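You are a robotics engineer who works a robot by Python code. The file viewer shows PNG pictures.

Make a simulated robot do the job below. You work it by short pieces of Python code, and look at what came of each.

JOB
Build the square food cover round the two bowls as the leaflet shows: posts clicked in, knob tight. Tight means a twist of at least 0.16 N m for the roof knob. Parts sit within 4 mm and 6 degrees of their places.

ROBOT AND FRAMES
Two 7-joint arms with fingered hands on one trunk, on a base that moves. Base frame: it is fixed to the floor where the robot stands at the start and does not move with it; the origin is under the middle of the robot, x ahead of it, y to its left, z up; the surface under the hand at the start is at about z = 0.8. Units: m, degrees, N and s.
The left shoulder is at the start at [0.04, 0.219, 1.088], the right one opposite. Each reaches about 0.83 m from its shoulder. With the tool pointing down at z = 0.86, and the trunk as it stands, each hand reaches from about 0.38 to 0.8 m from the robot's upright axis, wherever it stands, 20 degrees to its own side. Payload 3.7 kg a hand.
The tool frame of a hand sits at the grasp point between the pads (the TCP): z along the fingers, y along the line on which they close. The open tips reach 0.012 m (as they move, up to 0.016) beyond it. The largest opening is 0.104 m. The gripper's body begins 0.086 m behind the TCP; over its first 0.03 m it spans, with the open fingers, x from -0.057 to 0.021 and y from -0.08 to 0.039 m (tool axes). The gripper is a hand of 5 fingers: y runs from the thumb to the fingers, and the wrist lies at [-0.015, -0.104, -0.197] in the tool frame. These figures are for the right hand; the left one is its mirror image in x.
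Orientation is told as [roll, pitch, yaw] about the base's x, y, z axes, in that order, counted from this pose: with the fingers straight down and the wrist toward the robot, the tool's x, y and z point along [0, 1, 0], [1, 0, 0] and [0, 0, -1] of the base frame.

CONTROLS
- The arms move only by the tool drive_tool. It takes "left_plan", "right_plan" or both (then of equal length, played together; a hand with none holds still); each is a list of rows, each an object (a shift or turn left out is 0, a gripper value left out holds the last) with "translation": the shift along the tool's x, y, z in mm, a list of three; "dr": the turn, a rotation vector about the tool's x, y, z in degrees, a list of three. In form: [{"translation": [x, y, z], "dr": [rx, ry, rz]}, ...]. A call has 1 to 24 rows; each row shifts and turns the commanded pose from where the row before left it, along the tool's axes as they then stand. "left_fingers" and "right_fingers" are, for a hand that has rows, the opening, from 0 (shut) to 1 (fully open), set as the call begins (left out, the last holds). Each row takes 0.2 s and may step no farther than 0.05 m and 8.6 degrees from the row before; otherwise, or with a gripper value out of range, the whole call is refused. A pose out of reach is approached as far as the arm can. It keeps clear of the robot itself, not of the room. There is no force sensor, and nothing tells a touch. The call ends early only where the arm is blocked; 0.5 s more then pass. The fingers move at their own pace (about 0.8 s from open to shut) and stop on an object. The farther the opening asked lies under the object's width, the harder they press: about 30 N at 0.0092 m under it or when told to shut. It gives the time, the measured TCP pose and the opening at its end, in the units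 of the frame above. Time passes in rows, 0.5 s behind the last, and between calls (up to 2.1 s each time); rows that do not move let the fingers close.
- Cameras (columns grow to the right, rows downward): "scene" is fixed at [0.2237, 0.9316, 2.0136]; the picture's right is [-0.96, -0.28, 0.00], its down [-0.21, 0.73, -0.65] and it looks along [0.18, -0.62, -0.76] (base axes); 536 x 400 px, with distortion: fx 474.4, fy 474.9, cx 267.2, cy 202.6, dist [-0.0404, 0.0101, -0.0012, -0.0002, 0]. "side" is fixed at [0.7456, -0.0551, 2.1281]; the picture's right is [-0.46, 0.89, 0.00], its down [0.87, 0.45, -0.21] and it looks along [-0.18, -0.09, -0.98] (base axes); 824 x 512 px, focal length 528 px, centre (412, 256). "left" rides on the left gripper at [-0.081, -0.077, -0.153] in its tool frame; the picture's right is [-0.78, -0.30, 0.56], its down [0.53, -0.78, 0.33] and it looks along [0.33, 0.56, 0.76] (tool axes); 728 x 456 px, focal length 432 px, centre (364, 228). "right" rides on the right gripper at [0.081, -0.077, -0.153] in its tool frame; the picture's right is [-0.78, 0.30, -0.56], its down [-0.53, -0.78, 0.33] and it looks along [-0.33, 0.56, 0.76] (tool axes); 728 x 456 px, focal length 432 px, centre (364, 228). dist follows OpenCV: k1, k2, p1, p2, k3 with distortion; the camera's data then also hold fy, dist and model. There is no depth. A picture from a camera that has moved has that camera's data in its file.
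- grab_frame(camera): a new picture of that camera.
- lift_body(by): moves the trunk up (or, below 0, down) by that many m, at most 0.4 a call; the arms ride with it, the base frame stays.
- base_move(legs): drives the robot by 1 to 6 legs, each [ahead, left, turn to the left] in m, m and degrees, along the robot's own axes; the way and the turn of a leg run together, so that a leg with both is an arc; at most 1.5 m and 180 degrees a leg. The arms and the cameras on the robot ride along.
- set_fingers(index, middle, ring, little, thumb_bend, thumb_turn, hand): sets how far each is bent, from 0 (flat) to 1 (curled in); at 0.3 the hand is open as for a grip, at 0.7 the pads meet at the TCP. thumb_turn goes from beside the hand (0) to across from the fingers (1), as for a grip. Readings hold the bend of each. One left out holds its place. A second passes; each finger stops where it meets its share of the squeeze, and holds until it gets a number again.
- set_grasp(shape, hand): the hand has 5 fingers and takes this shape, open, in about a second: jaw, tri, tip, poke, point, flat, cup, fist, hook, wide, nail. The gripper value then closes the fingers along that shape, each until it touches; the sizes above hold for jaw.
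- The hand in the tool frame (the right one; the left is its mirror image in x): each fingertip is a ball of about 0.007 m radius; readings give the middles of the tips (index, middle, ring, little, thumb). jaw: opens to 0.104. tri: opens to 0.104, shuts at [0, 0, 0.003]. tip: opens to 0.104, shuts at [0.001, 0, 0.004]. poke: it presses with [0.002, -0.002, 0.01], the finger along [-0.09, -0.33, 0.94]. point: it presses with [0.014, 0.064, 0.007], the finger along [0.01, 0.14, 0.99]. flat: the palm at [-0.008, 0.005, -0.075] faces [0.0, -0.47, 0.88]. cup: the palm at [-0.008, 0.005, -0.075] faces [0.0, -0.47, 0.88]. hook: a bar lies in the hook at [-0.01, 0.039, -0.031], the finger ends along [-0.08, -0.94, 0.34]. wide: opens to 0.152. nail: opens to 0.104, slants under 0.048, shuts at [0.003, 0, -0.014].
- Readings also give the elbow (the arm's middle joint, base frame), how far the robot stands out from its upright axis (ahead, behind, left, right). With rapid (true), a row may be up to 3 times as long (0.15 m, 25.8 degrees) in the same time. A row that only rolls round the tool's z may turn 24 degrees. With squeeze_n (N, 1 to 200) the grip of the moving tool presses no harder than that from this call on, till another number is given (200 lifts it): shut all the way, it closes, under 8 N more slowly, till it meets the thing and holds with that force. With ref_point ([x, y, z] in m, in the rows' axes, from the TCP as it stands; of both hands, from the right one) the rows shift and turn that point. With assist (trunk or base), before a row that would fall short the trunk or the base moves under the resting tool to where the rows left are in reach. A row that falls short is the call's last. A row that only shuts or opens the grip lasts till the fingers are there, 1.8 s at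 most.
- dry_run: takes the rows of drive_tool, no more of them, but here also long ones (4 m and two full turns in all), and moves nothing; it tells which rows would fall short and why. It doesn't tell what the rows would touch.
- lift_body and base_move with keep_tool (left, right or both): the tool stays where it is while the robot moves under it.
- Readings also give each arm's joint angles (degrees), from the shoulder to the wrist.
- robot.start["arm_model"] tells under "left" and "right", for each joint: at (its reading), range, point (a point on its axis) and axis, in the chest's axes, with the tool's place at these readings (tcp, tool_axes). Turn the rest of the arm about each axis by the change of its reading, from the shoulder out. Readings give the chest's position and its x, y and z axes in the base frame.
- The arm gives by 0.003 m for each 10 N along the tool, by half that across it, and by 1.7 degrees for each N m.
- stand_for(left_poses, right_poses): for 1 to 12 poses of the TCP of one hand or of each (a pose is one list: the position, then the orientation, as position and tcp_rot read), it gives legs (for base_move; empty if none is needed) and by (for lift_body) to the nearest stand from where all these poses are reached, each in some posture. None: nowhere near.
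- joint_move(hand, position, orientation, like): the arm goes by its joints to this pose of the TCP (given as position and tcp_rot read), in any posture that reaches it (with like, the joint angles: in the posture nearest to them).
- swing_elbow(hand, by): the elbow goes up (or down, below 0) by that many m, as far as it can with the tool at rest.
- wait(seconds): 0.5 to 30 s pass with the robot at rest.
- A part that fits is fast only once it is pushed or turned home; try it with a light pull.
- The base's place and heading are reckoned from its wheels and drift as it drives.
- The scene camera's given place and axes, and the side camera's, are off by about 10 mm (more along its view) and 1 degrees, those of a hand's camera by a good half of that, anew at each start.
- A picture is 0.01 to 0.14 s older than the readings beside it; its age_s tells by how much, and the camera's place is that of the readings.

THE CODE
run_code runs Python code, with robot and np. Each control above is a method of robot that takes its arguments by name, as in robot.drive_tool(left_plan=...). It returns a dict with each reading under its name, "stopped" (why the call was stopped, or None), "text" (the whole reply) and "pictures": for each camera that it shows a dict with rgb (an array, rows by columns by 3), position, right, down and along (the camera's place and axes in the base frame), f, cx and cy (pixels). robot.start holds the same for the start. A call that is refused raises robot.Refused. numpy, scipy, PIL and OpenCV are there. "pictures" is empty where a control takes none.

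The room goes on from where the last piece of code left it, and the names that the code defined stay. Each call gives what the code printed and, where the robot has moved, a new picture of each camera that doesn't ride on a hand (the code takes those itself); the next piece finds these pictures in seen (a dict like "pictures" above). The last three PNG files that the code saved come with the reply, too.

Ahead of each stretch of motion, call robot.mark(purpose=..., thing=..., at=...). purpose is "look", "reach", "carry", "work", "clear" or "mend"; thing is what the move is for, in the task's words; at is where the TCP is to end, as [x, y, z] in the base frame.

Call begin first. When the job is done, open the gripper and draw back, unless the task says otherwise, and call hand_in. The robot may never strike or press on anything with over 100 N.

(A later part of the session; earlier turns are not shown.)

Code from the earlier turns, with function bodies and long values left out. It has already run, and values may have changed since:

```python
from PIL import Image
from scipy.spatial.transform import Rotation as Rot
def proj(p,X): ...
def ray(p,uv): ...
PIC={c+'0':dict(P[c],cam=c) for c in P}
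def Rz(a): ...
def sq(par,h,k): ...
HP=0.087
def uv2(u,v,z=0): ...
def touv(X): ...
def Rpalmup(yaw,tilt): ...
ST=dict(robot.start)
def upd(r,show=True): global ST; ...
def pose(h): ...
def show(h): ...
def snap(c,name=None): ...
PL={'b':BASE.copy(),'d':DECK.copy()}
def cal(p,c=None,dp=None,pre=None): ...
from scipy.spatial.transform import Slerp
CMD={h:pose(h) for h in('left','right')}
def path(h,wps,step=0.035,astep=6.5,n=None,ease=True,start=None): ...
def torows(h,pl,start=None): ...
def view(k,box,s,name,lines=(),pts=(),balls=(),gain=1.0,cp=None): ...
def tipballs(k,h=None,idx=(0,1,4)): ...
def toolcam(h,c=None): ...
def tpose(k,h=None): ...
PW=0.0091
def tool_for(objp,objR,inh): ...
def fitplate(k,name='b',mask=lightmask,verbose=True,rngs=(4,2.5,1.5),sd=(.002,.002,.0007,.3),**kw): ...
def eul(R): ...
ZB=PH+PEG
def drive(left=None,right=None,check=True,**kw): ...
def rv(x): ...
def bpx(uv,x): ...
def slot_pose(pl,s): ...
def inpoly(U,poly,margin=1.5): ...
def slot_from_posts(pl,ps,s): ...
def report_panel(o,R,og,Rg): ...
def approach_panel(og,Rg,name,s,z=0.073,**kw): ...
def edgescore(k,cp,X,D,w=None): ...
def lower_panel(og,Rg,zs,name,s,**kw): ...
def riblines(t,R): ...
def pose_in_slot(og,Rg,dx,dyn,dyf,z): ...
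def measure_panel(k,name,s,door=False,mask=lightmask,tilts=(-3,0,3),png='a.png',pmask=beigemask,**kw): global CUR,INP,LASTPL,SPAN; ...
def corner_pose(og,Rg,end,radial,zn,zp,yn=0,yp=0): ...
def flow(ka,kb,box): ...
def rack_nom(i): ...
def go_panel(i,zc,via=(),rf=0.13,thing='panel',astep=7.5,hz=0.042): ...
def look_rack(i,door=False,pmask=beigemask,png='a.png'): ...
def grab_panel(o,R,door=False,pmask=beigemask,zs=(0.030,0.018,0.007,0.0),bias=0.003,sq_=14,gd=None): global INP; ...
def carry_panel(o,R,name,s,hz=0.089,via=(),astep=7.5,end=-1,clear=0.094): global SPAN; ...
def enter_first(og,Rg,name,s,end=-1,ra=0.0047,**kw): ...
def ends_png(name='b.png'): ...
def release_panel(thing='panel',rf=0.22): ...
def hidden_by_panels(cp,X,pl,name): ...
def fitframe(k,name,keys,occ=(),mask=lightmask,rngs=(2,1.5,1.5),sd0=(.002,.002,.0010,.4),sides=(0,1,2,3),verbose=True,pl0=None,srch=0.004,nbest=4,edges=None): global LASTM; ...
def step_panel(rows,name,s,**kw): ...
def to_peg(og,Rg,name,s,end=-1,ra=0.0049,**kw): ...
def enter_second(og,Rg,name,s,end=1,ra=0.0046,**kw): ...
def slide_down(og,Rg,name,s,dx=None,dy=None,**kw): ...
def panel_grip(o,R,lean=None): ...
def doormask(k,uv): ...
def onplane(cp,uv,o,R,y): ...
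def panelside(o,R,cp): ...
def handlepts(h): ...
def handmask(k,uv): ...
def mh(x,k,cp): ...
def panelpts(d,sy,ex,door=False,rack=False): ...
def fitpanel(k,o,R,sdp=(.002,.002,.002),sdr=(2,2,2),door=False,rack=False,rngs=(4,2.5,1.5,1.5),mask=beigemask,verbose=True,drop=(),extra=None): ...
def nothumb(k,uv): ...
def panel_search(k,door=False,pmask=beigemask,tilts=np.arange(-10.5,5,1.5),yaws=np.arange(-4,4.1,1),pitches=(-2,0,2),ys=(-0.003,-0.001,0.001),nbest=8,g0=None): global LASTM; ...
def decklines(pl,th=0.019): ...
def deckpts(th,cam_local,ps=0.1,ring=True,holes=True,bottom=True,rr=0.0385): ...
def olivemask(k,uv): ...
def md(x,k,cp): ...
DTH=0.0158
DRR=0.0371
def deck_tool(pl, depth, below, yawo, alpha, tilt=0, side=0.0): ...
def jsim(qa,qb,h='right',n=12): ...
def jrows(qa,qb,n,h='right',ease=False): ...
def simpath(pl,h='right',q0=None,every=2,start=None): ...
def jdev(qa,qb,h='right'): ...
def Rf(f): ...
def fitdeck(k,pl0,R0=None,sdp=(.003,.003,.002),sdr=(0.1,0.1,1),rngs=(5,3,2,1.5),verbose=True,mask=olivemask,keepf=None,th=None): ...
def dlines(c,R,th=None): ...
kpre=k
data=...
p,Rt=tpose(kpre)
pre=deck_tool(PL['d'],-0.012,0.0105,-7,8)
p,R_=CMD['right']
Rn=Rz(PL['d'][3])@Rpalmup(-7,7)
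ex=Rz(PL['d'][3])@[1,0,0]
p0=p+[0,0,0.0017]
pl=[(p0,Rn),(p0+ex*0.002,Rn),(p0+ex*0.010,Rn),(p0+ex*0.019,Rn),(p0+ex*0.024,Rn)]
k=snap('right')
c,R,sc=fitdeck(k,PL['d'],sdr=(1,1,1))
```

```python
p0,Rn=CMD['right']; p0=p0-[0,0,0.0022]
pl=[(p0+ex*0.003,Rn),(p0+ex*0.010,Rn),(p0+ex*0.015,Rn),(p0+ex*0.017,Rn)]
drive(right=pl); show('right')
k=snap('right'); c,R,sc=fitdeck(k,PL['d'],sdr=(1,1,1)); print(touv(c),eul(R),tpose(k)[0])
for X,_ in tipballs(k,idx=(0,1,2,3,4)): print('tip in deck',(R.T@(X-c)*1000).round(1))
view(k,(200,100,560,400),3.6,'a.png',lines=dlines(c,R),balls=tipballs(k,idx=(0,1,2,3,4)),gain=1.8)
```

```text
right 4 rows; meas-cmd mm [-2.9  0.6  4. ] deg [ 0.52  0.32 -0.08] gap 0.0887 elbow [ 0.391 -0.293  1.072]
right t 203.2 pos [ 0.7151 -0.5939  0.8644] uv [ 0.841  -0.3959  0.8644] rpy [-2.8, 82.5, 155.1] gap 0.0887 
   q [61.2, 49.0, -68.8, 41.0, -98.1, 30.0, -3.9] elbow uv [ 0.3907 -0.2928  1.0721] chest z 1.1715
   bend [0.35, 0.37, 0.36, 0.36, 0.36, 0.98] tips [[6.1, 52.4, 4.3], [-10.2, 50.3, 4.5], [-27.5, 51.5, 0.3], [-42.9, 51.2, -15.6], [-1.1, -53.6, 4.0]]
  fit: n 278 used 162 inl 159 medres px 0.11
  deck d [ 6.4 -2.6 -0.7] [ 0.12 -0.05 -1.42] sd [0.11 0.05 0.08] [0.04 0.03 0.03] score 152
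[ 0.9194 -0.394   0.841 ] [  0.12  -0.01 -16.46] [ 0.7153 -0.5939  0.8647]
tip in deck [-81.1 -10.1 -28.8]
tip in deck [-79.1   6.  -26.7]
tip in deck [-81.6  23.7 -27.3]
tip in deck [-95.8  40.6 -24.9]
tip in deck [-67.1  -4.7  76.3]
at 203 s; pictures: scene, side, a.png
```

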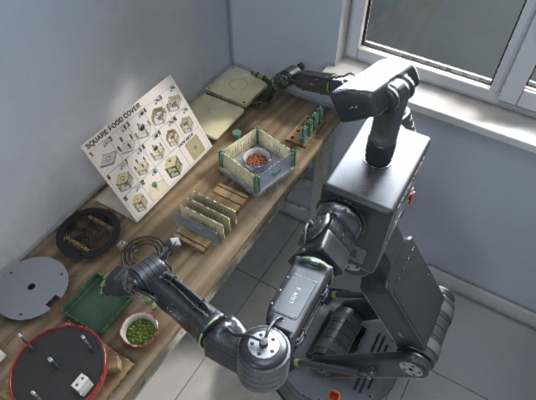

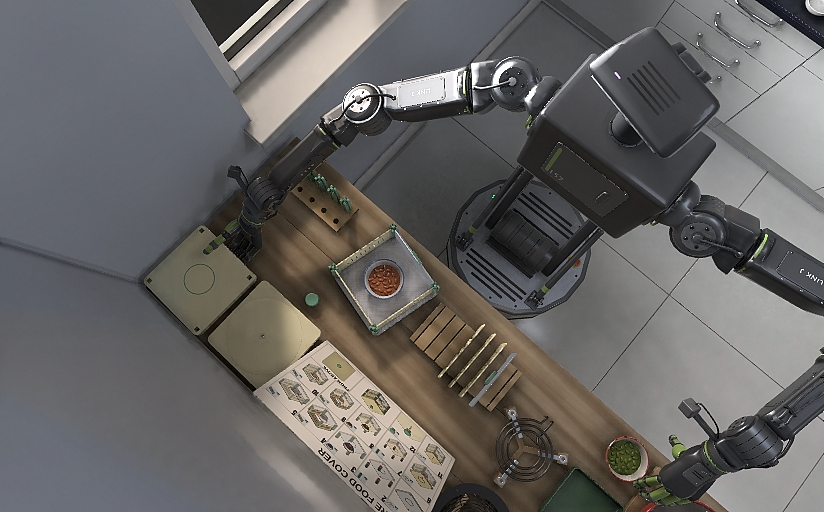

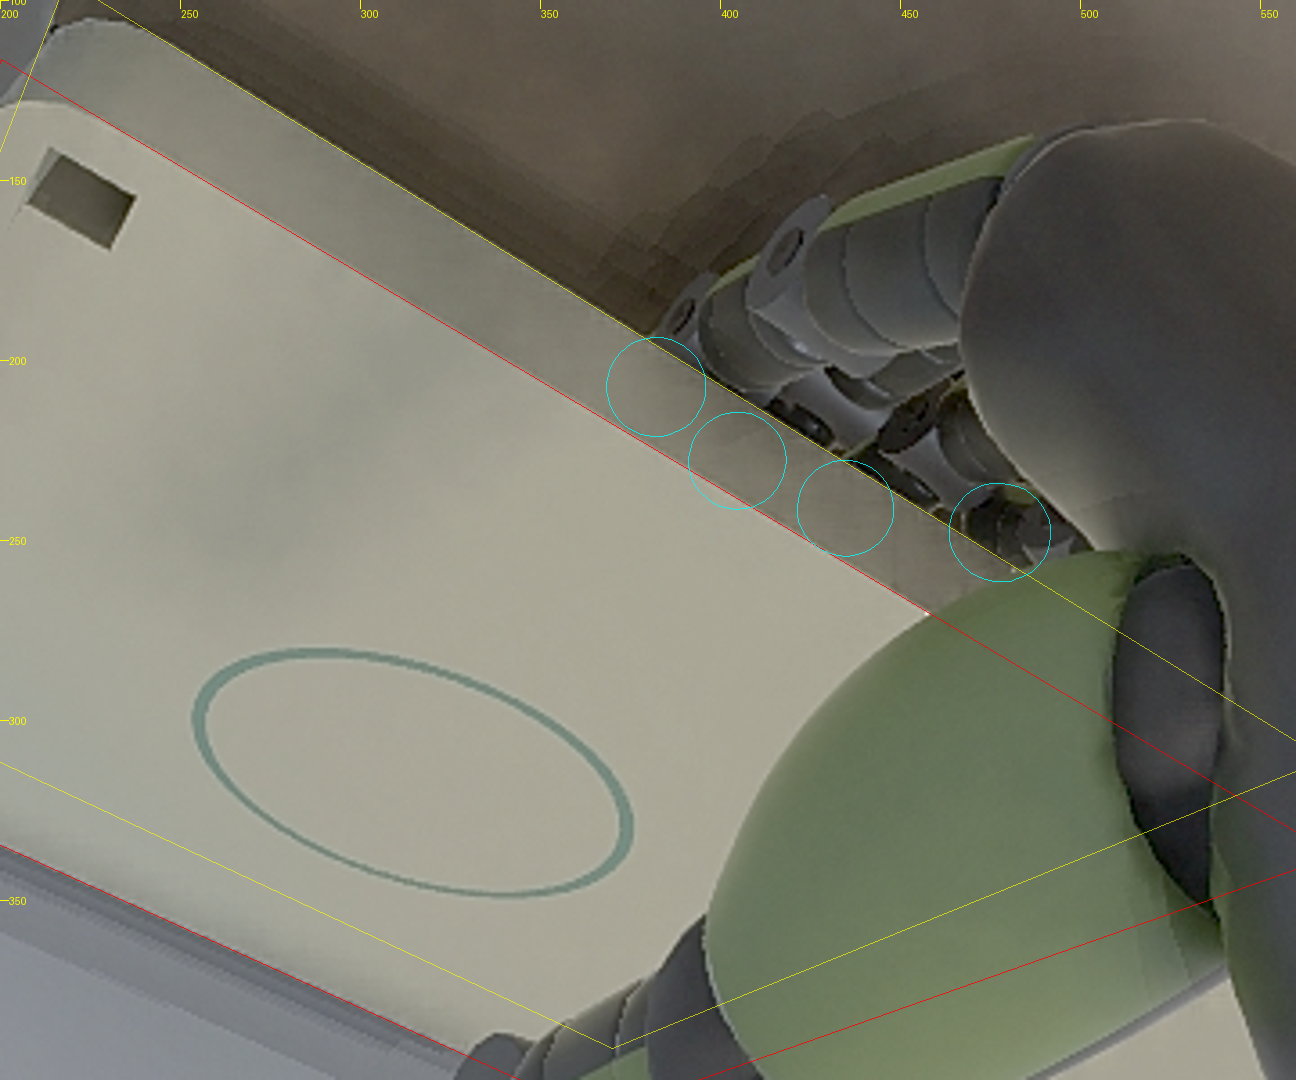

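```python
PL['d']=np.r_[c,eul(R)[2]]
def deckstate(pl=None,R0=None,png='a.png',box=(200,100,560,400),sdr=(2,2,1),sdp=(.003,.003,.003),rngs=(6,4,2,1.5)):
    k=snap('right'); c,R,sc=fitdeck(k,PL['d'] if pl is None else pl,R0=R0,sdr=sdr,sdp=sdp,rngs=rngs); print(touv(c),eul(R),tpose(k)[0])
    for X,_ in tipballs(k,idx=(0,1,2,3,4)): print('tip in deck',(R.T@(X-c)*1000).round(1))
    if png: view(k,box,min(1300/(box[2]-box[0]),1000/(box[3]-box[1])),png,lines=dlines(c,R),balls=tipballs(k,idx=(0,1,2,3,4)),gain=1.8)
    return k,c,R
r=upd(robot.set_fingers(index=0.41,middle=0.41,ring=0.40,thumb_bend=0.8,hand='right')); show('right')
k,c,R=deckstate()
```

```text
right t 204.5 pos [ 0.7185 -0.5942  0.8626] uv [ 0.8444 -0.3954  0.8626] rpy [-2.8, 82.6, 155.1] gap 0.0216 
   q [61.2, 48.6, -68.7, 40.5, -98.1, 29.6, -4.0] elbow uv [ 0.3902 -0.2914  1.0699] chest z 1.1714
   bend [0.4, 0.42, 0.4, 0.36, 0.83, 0.99] tips [[5.8, 45.2, 3.6], [-10.7, 44.1, 2.4], [-28.1, 47.2, -0.6], [-42.9, 51.2, -15.6], [8.2, 9.3, -4.9]]
  fit: n 278 used 201 inl 194 medres px 0.14
  deck d [ 0.7 -0.7  1.1] [-0.01  0.05 -0.06] sd [0.09 0.04 0.06] [0.03 0.02 0.03] score 183
[ 0.9202 -0.3945  0.842 ] [ -0.02   0.04 -16.52] [ 0.7183 -0.5948  0.8638]
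tip in deck [-78.4  -9.5 -23.7]
tip in deck [-77.8   7.  -22.3]
tip in deck [-79.4  24.7 -24.9]
tip in deck [-93.3  40.9 -26.9]
tip in deck [-82.6 -11.7  13. ]
at 204 s; pictures: scene, side, a.png
```

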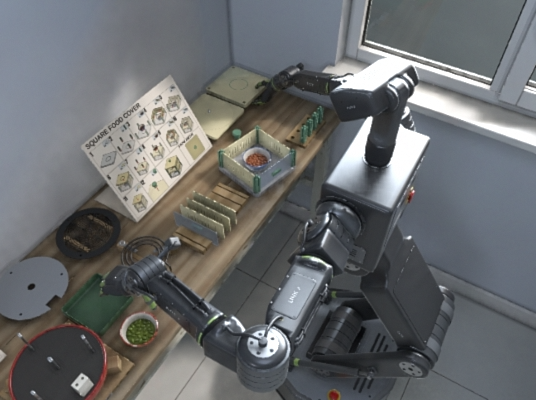

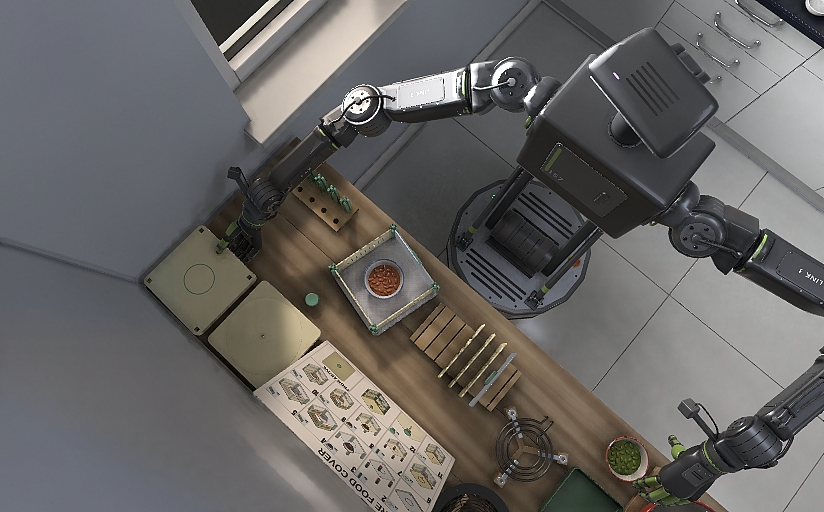

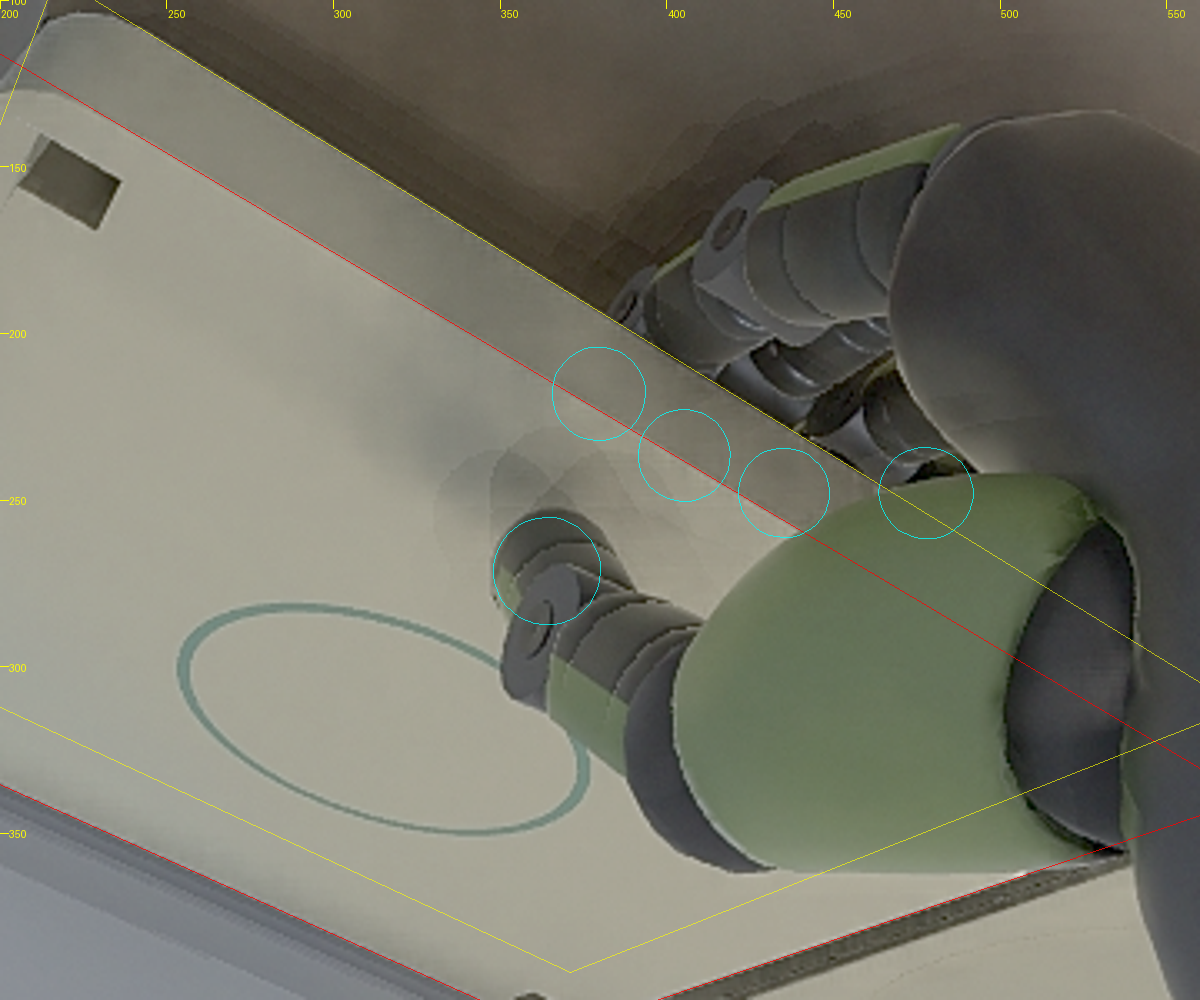

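```python
r=upd(robot.set_fingers(thumb_bend=0.745,hand='right')); print(ST['right_bend'],np.array(ST['right_fingertips'])*1000)
r=upd(robot.set_fingers(index=0.58,middle=0.58,ring=0.56,hand='right')); show('right')
k,c,R=deckstate(R0=Rz(PL['d'][3])@rv([0,5,0]),pl=PL['d']+[0,0,0.005,0],sdr=(4,4,2),sdp=(.004,.004,.005),rngs=(12,8,4,2,1.5),box=(100,50,620,420))
```

```text
[0.41, 0.39, 0.4, 0.36, 0.75, 0.99] [[  6.6  45.7   2.6]
 [ -9.3  46.5   4.8]
 [-28.1  47.2  -0.6]
 [-42.9  51.2 -15.6]
 [  6.1  -1.1   0.1]]
right t 207.8 pos [ 0.7166 -0.5957  0.8603] uv [ 0.8429 -0.3973  0.8603] rpy [-0.8, 82.8, 157.0] gap 0.0149 
   q [60.8, 49.0, -69.0, 41.4, -99.0, 29.0, -2.9] elbow uv [ 0.388  -0.2942  1.0706] chest z 1.171
   bend [0.58, 0.59, 0.6, 0.36, 0.67, 1.0] tips [[6.3, 21.3, 3.5], [-10.6, 23.6, 1.3], [-28.8, 20.9, -0.1], [-43.8, 51.9, -15.8], [-2.9, -6.1, 0.7]]
  fit: n 278 used 187 inl 173 medres px 0.15
  deck d [ 2.7 -0.3  3.4] [ 0.72  3.25 -1.11] sd [0.1  0.05 0.06] [0.03 0.02 0.04] score 160
[ 0.922  -0.3936  0.8494] [ -0.26   8.32 -17.6 ] [ 0.7173 -0.5953  0.8605]
tip in deck [-75.6 -13.6 -21.6]
tip in deck [-76.4   3.5 -23.7]
tip in deck [-76.4  21.7 -20.7]
tip in deck [-90.2  38.4 -51.7]
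tip in deck [-78.2  -4.6   5.9]
at 208 s; pictures: scene, side, a.png
```

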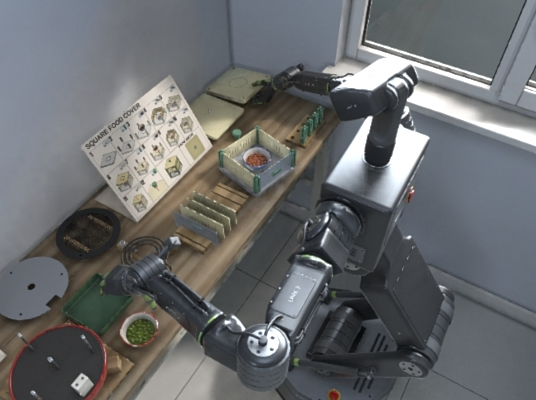

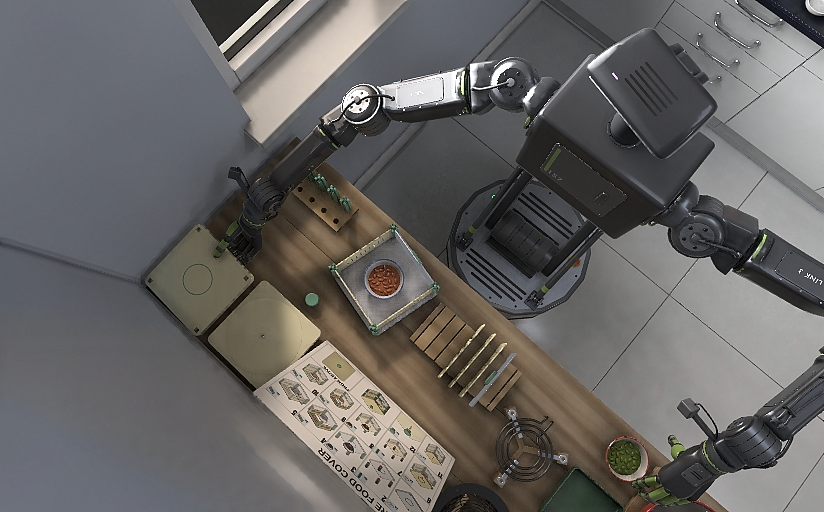

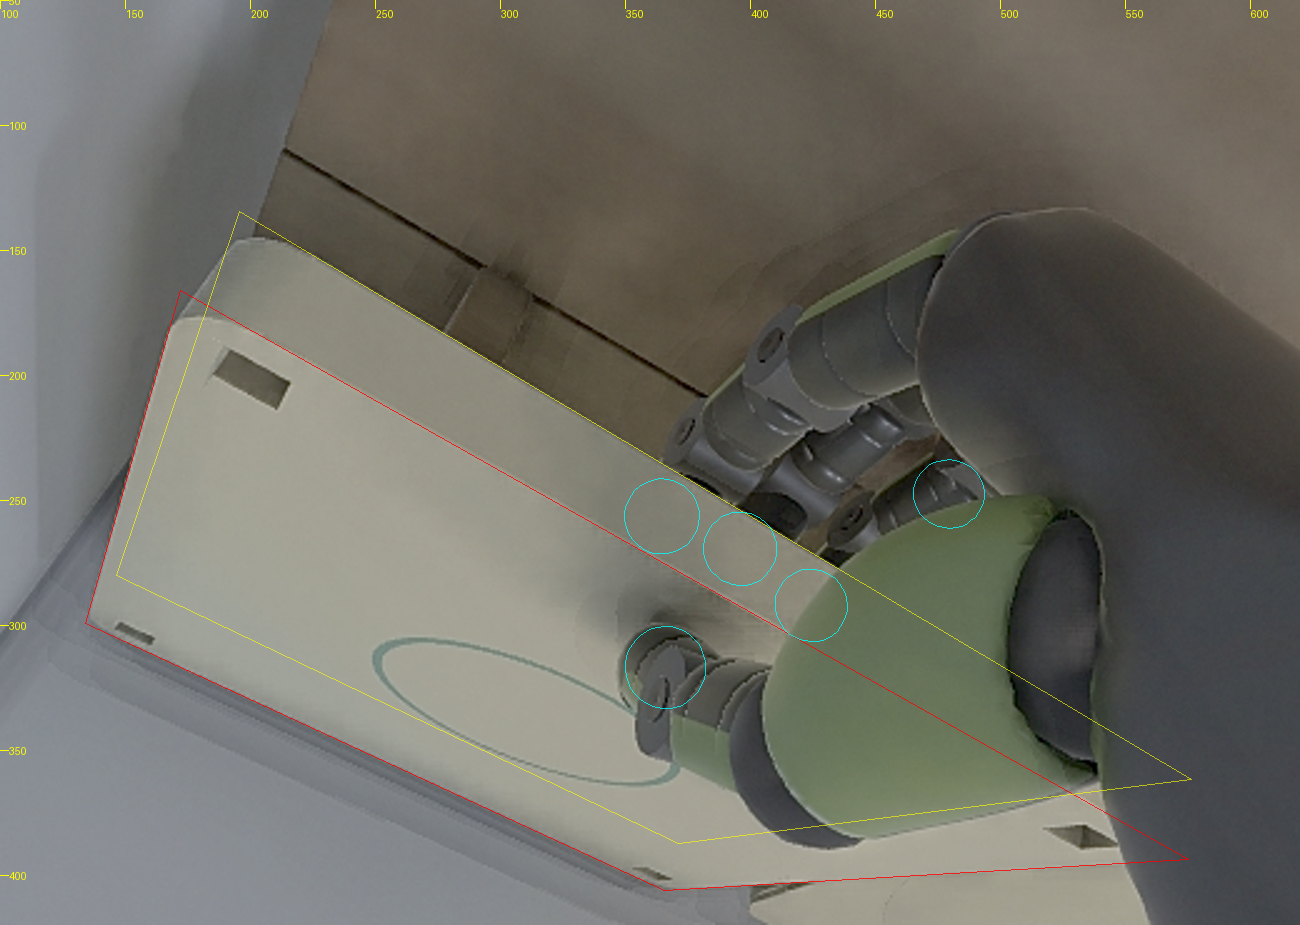

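```python
r=upd(robot.set_fingers(index=0.59,middle=0.61,ring=0.57,little=0.55,thumb_bend=0.78,hand='right')); print(ST['right_bend'],np.array(ST['right_fingertips'])*1000)
k,c,R=deckstate(R0=R,pl=np.r_[c,0],png=None)
p,Rt=tpose(k); INHD=(Rt.T@(c-p),Rt.T@R); CMD['right']=(p,Rt)
PC=np.array([-0.005,0.008,0.002]); pc=p+Rt@PC; yw=np.degrees(np.arctan2(Rt[1,2],Rt[0,2])); al=-np.degrees(np.arcsin(Rt[2,2])); print(yw,al)
robot.mark(purpose='carry',thing='deck',at=list(sq(PL['c'],0,'NR')+Rz(PL['c'][3])@[0,-0.077,0.10]))
def atpc(pc,yw,al):
    R_=Rpalmup(yw,al); return pc-R_@PC,R_
pl=[atpc(pc+uv2(-0.001,0,0.003),yw,al-3),atpc(pc+uv2(-0.003,0,0.009),yw,al-8),atpc(pc+uv2(-0.006,0,0.016),yw,al-13),atpc(pc+uv2(-0.010,0,0.023),yw,al-16),atpc(pc+uv2(-0.013,0,0.027),yw,al-17)]
drive(right=pl); show('right')
```

```text
[0.55, 0.54, 0.56, 0.44, 0.77, 1.0] [[  5.1  25.1   5.4]
 [-11.4  24.5   6.9]
 [-28.5  26.1  -0.3]
 [-46.   41.7 -12. ]
 [  0.3  -0.1   0.4]]
  fit: n 278 used 81 inl 64 medres px 0.23
  deck d [ 1.9 -3.8  0.7] [ 2.54 -2.41  1.18] sd [0.22 0.13 0.11] [0.07 0.05 0.09] score 56
[ 0.9248 -0.3968  0.8501] [  2.9    6.74 -16.01] [ 0.7167 -0.5944  0.8604]
tip in deck [-78.2  -7.8 -24.3]
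tip in deck [-74.9   8.4 -24.3]
tip in deck [-80.3  26.1 -26.4]
tip in deck [-90.2  44.2 -42.5]
tip in deck [-82.4  -1.7   0.8]
-22.112602325535157 7.286851921781784
right 5 rows; meas-cmd mm [-0.4  0.5 -0.6] deg [-0.23  0.22 -0.31] gap 0.0123 elbow [ 0.345 -0.317  1.049]
right t 210.4 pos [ 0.7015 -0.5897  0.8862] uv [ 0.8268 -0.3953  0.8862] rpy [178.2, 80.4, -24.2] gap 0.0123 
   q [48.2, 55.4, -59.7, 55.5, -128.3, 11.1, 24.2] elbow uv [ 0.3445 -0.3168  1.0486] chest z 1.171
   bend [0.55, 0.55, 0.56, 0.44, 0.76, 1.0] tips [[5.1, 25.1, 5.4], [-11.1, 23.8, 6.8], [-28.5, 26.1, -0.3], [-46.0, 41.7, -12.0], [1.0, -0.9, 0.9]]
at 210 s; pictures: scene, side
```

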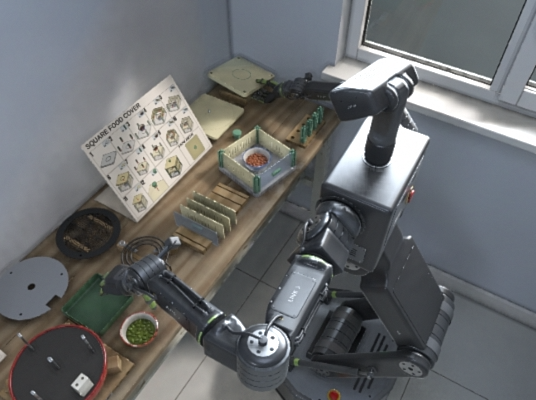

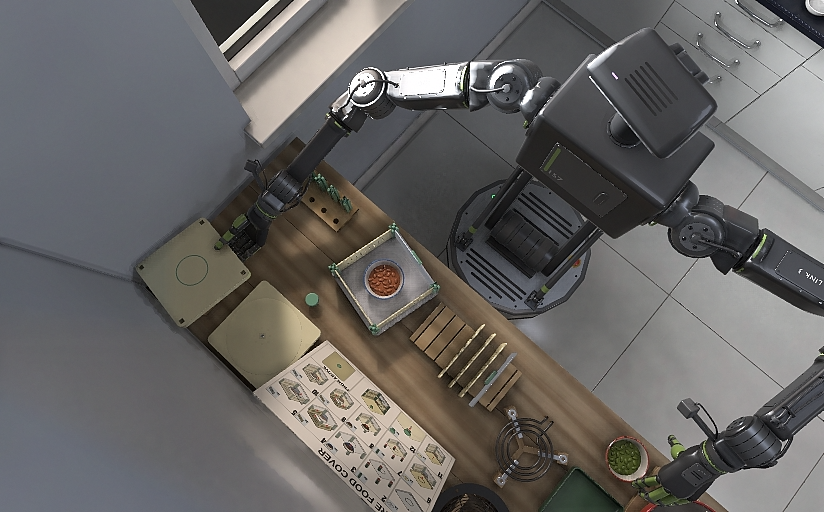

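```python
def deck_search(k,inh,pits=np.arange(-4,20.1,2),rolls=(-4,-2,0,2,4),yaws=(-2,0,2),nbest=3):
    p,Rt=tpose(k); cp=cal(PIC[k]); pc=p+Rt@PC; c0=p+Rt@inh[0]; R0=Rt@inh[1]; out=[]
    for a in pits:
        for b in rolls:
            for g in yaws:
                R1=R0@rv([b,a,g]); c1=pc+R1@R0.T@(c0-pc); A,D,tag=deckpts(DTH,R1.T@(cp['position']-c1),rr=DRR,ring=False,holes=False); X=c1+A@R1.T; U=proj(cp,X)
                ok=(U[:,0]>8)&(U[:,0]<720)&(U[:,1]>8)&(U[:,1]<448)
                out.append((edgescore(k,cp,X[ok],(D@R1.T)[ok],olivemask(k,U[ok])),c1,R1,(b,a,g)))
    out.sort(key=lambda o:-o[0]); res=[]
    for o in out[:nbest]:
        c,R,sc=fitdeck(k,np.r_[o[1],0],R0=o[2],sdr=(3,3,3),sdp=(.004,.004,.005),rngs=(8,4,2,1.5),verbose=False); res.append((sc,c,R,o[3]))
    print([(round(r[0]),r[3]) for r in res]); sc,c,R,_=max(res,key=lambda r:r[0]); return c,R
def deckrep(k,c,R,png='a.png',box=(60,50,660,456)):
    global INHD
    p,Rt=tpose(k); INHD=(Rt.T@(c-p),Rt.T@R); print('deck',touv(c).round(4),'yaw',eul(R)[2],'roll/pitch',eul(R)[:2],'in hand',eul(Rpalmup(0,0)@INHD[1]))
    for X,_ in tipballs(k,idx=(0,1,2,3,4)): print('  tip in deck',(R.T@(X-c)*1000).round(1))
    if png: view(k,box,min(1300/(box[2]-box[0]),1000/(box[3]-box[1])),png,lines=dlines(c,R),balls=tipballs(k,idx=(0,1,2,3,4)),gain=1.6)
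k=snap('right'); c,R=deck_search(k,INHD); deckrep(k,c,R)
```

```text
[(59, (4, np.float64(8.0), 2)), (151, (4, np.float64(6.0), -2)), (30, (4, np.float64(20.0), 0))]
deck [ 0.9092 -0.4032  0.8888] yaw -21.8 roll/pitch [ 6.4  -4.14] in hand [6.88 5.42 0.54]
  tip in deck [-73.8 -12.2 -19.5]
  tip in deck [-72.4   4.1 -20. ]
  tip in deck [-79.1  21.1 -25.1]
  tip in deck [-89.1  36.6 -43.7]
  tip in deck [-80.7  -5.    5.3]
at 210 s; pictures: a.png
```

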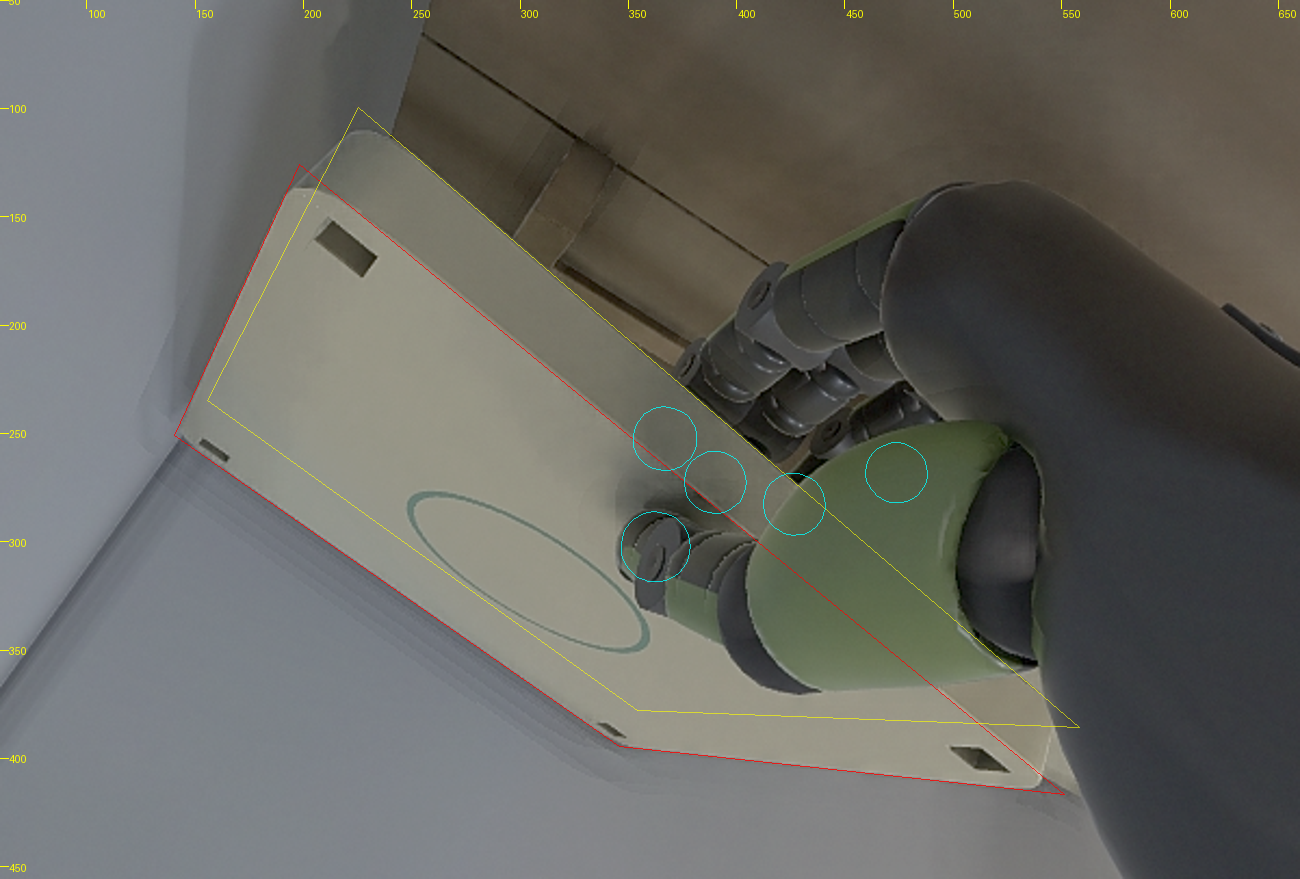

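```python
CMD['right']=tpose(k)
def dtool(c,R): return tool_for(np.array(c),R,INHD)
pc_=PL['c']; ye=pc_[3]+90; cu=touv(pc_[:3]); print(cu,ye)
def Rd(yaw,tilt=0,roll=0): return Rz(yaw)@rv([0,tilt,0])@rv([roll,0,0])
wp=[dtool(uv2(0.885,-0.378,0.925),Rd(-20,-1,3)),dtool(uv2(0.835,-0.315,0.962),Rd(-8,0)),dtool(uv2(0.745,-0.205,0.972),Rd(22,1)),dtool(uv2(0.66,-0.10,0.968),Rd(50,4)),dtool(np.r_[pc_[:2],0.955],Rd(ye,7))]
pl=path('right',wp,step=0.026,astep=5.2); print(len(pl))
HPTS=np.array([[0,0.045,0.01],[0,-0.045,0.01],[0.081,-0.077,-0.153],[-0.05,0.06,-0.045],[-0.057,0.039,-0.115],[-0.015,-0.104,-0.197]])
q=simpath(pl)
for p_,R_ in pl[::2]:
    cc=p_+R_@INHD[0]; RR=R_@INHD[1]; C=np.array([touv(x) for x in dlines(cc,RR)[1][0][:4]]); print(C.round(3).tolist())
print(robot.dry_run(right_plan=torows('right',pl))['text'])
```

```text
[ 0.6218 -0.0505  0.82  ] 61.21327876381265
20
0 e 0.0 [  48   57  -59   59 -130   14   26] tcp [ 0.822 -0.392  0.899] minz 0.832 cam [ 0.65  -0.45   0.953] wrist [ 0.62 -0.35  0.97] elbow [ 0.33 -0.32  1.06]
2 e 0.0 [  46   65  -56   75 -135   23   30] tcp [ 0.796 -0.368  0.935] minz 0.867 cam [ 0.631 -0.432  1.001] wrist [ 0.59 -0.33  1.02] elbow [ 0.3  -0.35  1.08]
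4 e 0.0 [  45   74  -58   88 -128   22   25] tcp [ 0.763 -0.336  0.963] minz 0.894 cam [ 0.608 -0.42   1.033] wrist [ 0.56 -0.33  1.04] elbow [ 0.27 -0.37  1.11]
6 e 0.1 [  46   81  -62   93 -107   17    2] tcp [ 0.734 -0.31   0.971] minz 0.902 cam [ 0.596 -0.418  1.043] wrist [ 0.53 -0.33  1.05] elbow [ 0.25 -0.37  1.13]
8 e 0.1 [ 41  84 -58  95 -71  18 -37] tcp [ 0.709 -0.286  0.975] minz 0.906 cam [ 0.593 -0.417  1.048] wrist [ 0.51 -0.35  1.06] elbow [ 0.23 -0.38  1.14]
10 e 0.0 [ 36  86 -54  95 -48  24 -64] tcp [ 0.686 -0.262  0.977] minz 0.909 cam [ 0.596 -0.411  1.051] wrist [ 0.5  -0.36  1.06] elbow [ 0.22 -0.38  1.15]
12 e 0.0 [ 36  86 -53  95 -41  33 -75] tcp [ 0.666 -0.235  0.978] minz 0.909 cam [ 0.604 -0.396  1.054] wrist [ 0.5  -0.36  1.07] elbow [ 0.22 -0.38  1.15]
14 e 0.0 [ 37  85 -52  95 -41  42 -81] tcp [ 0.647 -0.206  0.978] minz 0.91 cam [ 0.615 -0.375  1.057] wrist [ 0.51 -0.35  1.07] elbow [ 0.23 -0.38  1.15]
16 e 0.0 [ 38  83 -51  95 -43  50 -83] tcp [ 0.628 -0.173  0.978] minz 0.911 cam [ 0.627 -0.343  1.06 ] wrist [ 0.52 -0.34  1.07] elbow [ 0.23 -0.38  1.14]
18 e 0.0 [ 41  80 -52  97 -48  56 -83] tcp [ 0.61  -0.137  0.971] minz 0.906 cam [ 0.637 -0.302  1.06 ] wrist [ 0.53 -0.32  1.08] elbow [ 0.25 -0.37  1.13]
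19 e 0.0 [ 41  79 -52  97 -49  57 -82] tcp [ 0.606 -0.129  0.969] minz 0.905 cam [ 0.638 -0.293  1.059] wrist [ 0.53 -0.31  1.08] elbow [ 0.25 -0.37  1.13]
[[1.015, -0.309, 0.899], [0.992, -0.506, 0.88], [0.794, -0.483, 0.869], [0.817, -0.285, 0.888]]
[[0.984, -0.274, 0.923], [0.972, -0.474, 0.914], [0.772, -0.461, 0.911], [0.785, -0.262, 0.92]]
[[0.936, -0.218, 0.945], [0.951, -0.418, 0.943], [0.752, -0.433, 0.942], [0.736, -0.234, 0.944]]
[[0.885, -0.165, 0.95], [0.934, -0.359, 0.95], [0.74, -0.407, 0.951], [0.691, -0.213, 0.951]]
[[0.832, -0.117, 0.954], [0.914, -0.299, 0.954], [0.731, -0.381, 0.956], [0.649, -0.199, 0.956]]
[[0.777, -0.074, 0.955], [0.89, -0.238, 0.955], [0.725, -0.352, 0.958], [0.612, -0.187, 0.958]]
[[0.721, -0.034, 0.952], [0.862, -0.176, 0.952], [0.72, -0.316, 0.959], [0.579, -0.174, 0.958]]
[[0.665, 0.002, 0.948], [0.829, -0.113, 0.949], [0.714, -0.277, 0.959], [0.55, -0.162, 0.959]]
[[0.609, 0.034, 0.945], [0.79, -0.05, 0.945], [0.706, -0.231, 0.959], [0.525, -0.147, 0.959]]
[[0.559, 0.063, 0.93], [0.751, 0.008, 0.93], [0.696, -0.183, 0.953], [0.504, -0.128, 0.953]]
every row is in reach
right fingertips at the last pose, as now bent (base frame): [[0.563, -0.276, 0.942], [0.549, -0.266, 0.942], [0.53, -0.264, 0.938], [0.511, -0.268, 0.92], [0.554, -0.275, 0.968]]
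at 210 s; pictures: scene, side
```

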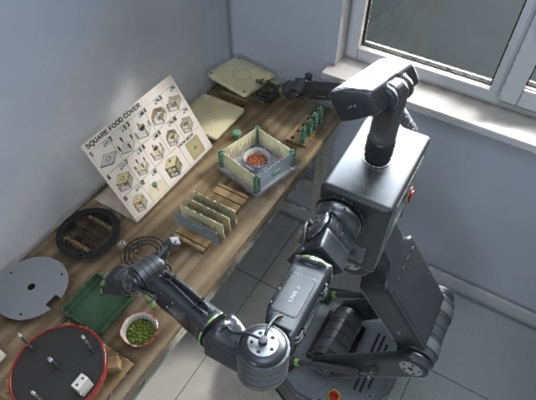

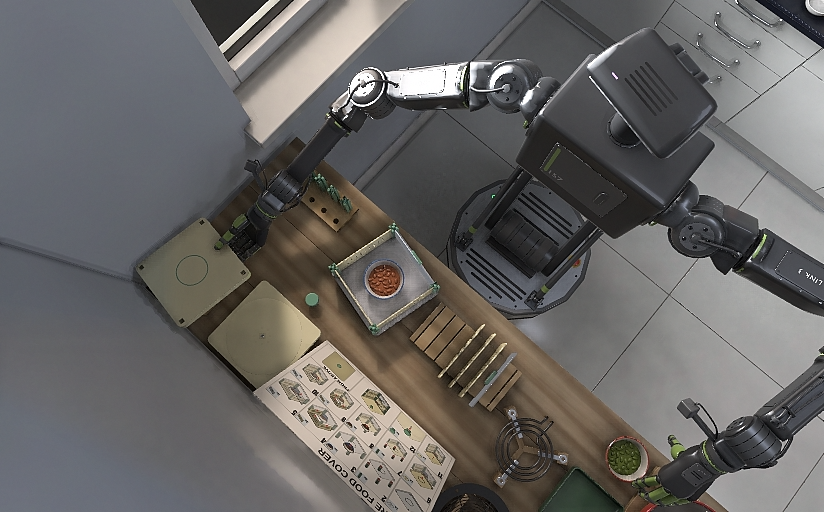

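```python
KS=[snap('side') for i in range(6)]
avg=np.mean([PIC[x]['rgb'].astype(float) for x in KS],0); PIC['savg']=dict(PIC[KS[0]],rgb=avg.round().astype(np.uint8),key='savg')
x2=fitplate('savg','c',sd=(.005,.005,.0001,1.5),rngs=(2,1.5),mask=None); print(x2)
o=Image.new('RGB',(1400,1400)); cp=cal(PIC['savg'])
for i,key in enumerate(('NR','FR','FL','NL')):
    t=sq(x2,HP,key)+[0,0,ZB]; u=proj(cp,t); box=(int(u[0])-10,int(u[1])-10,int(u[0])+10,int(u[1])+10)
    S=np.array([[1,1,0],[1,-1,0],[-1,-1,0],[-1,1,0],[1,1,0]])*PW
    o.paste(view('savg',box,34,None,lines=[t-[0,0,0.0075]+S@Rz(x2[3]).T],pts=[t],gain=1.3),((i%2)*700,(i//2)*700))
o.save('a.png')
```

```text
fit: n 224 used 185 inl 125 medres px 0.28
  plate [-0.6  0.6  0. ] -28.67
[  0.5888  -0.2039   0.82   -28.6739]
at 210 s; pictures: a.png
```

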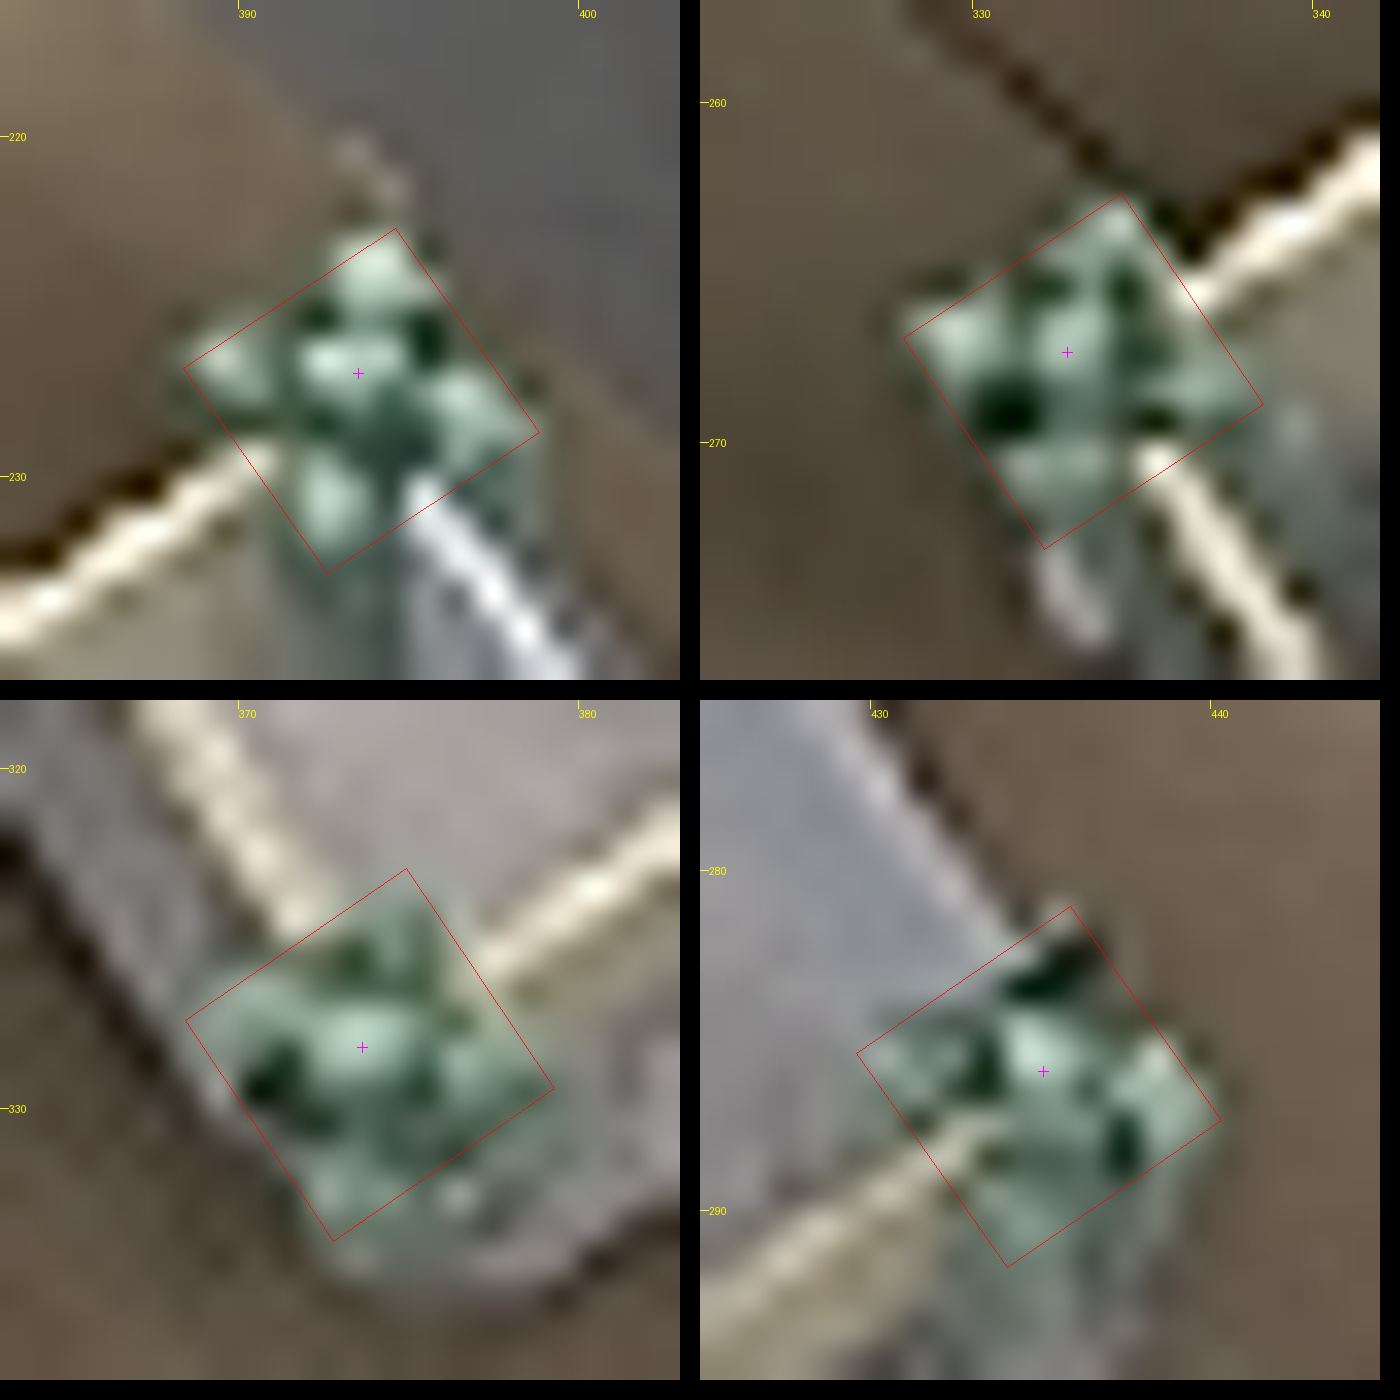

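```python
PL['c']=x2; pc_=PL['c']; ye=pc_[3]+90
r=upd(robot.set_fingers(little=0.57,hand='right')); show('right')
k=snap('right'); c,R=deck_search(k,INHD,pits=(-2,0,2,4),rolls=(-2,0,2),yaws=(-1,0,1),nbest=4); deckrep(k,c,R)
```

```text
right t 211.2 pos [ 0.7016 -0.5909  0.8866] uv [ 0.8272 -0.3964  0.8866] rpy [177.6, 80.2, -24.7] gap 0.0122 
   q [47.7, 55.1, -58.8, 55.5, -129.4, 11.0, 24.6] elbow uv [ 0.3416 -0.3164  1.0478] chest z 1.171
   bend [0.55, 0.55, 0.56, 0.44, 0.76, 1.0] tips [[5.1, 25.1, 5.4], [-11.1, 23.8, 6.8], [-28.5, 26.1, -0.3], [-45.9, 41.5, -12.1], [1.0, -0.9, 0.9]]
[(152, (0, 0, 0)), (153, (0, 0, 1)), (152, (0, 0, -1)), (152, (0, -2, 0))]
deck [ 0.9095 -0.4017  0.8883] yaw -21.88 roll/pitch [ 6.37 -4.67] in hand [6.88 5.12 0.43]
  tip in deck [-73.8 -12.1 -19.5]
  tip in deck [-72.4   4.1 -20.1]
  tip in deck [-79.2  21.1 -25. ]
  tip in deck [-89.4  36.5 -43.4]
  tip in deck [-80.6  -5.    5.3]
at 211 s; pictures: scene, side, a.png
```

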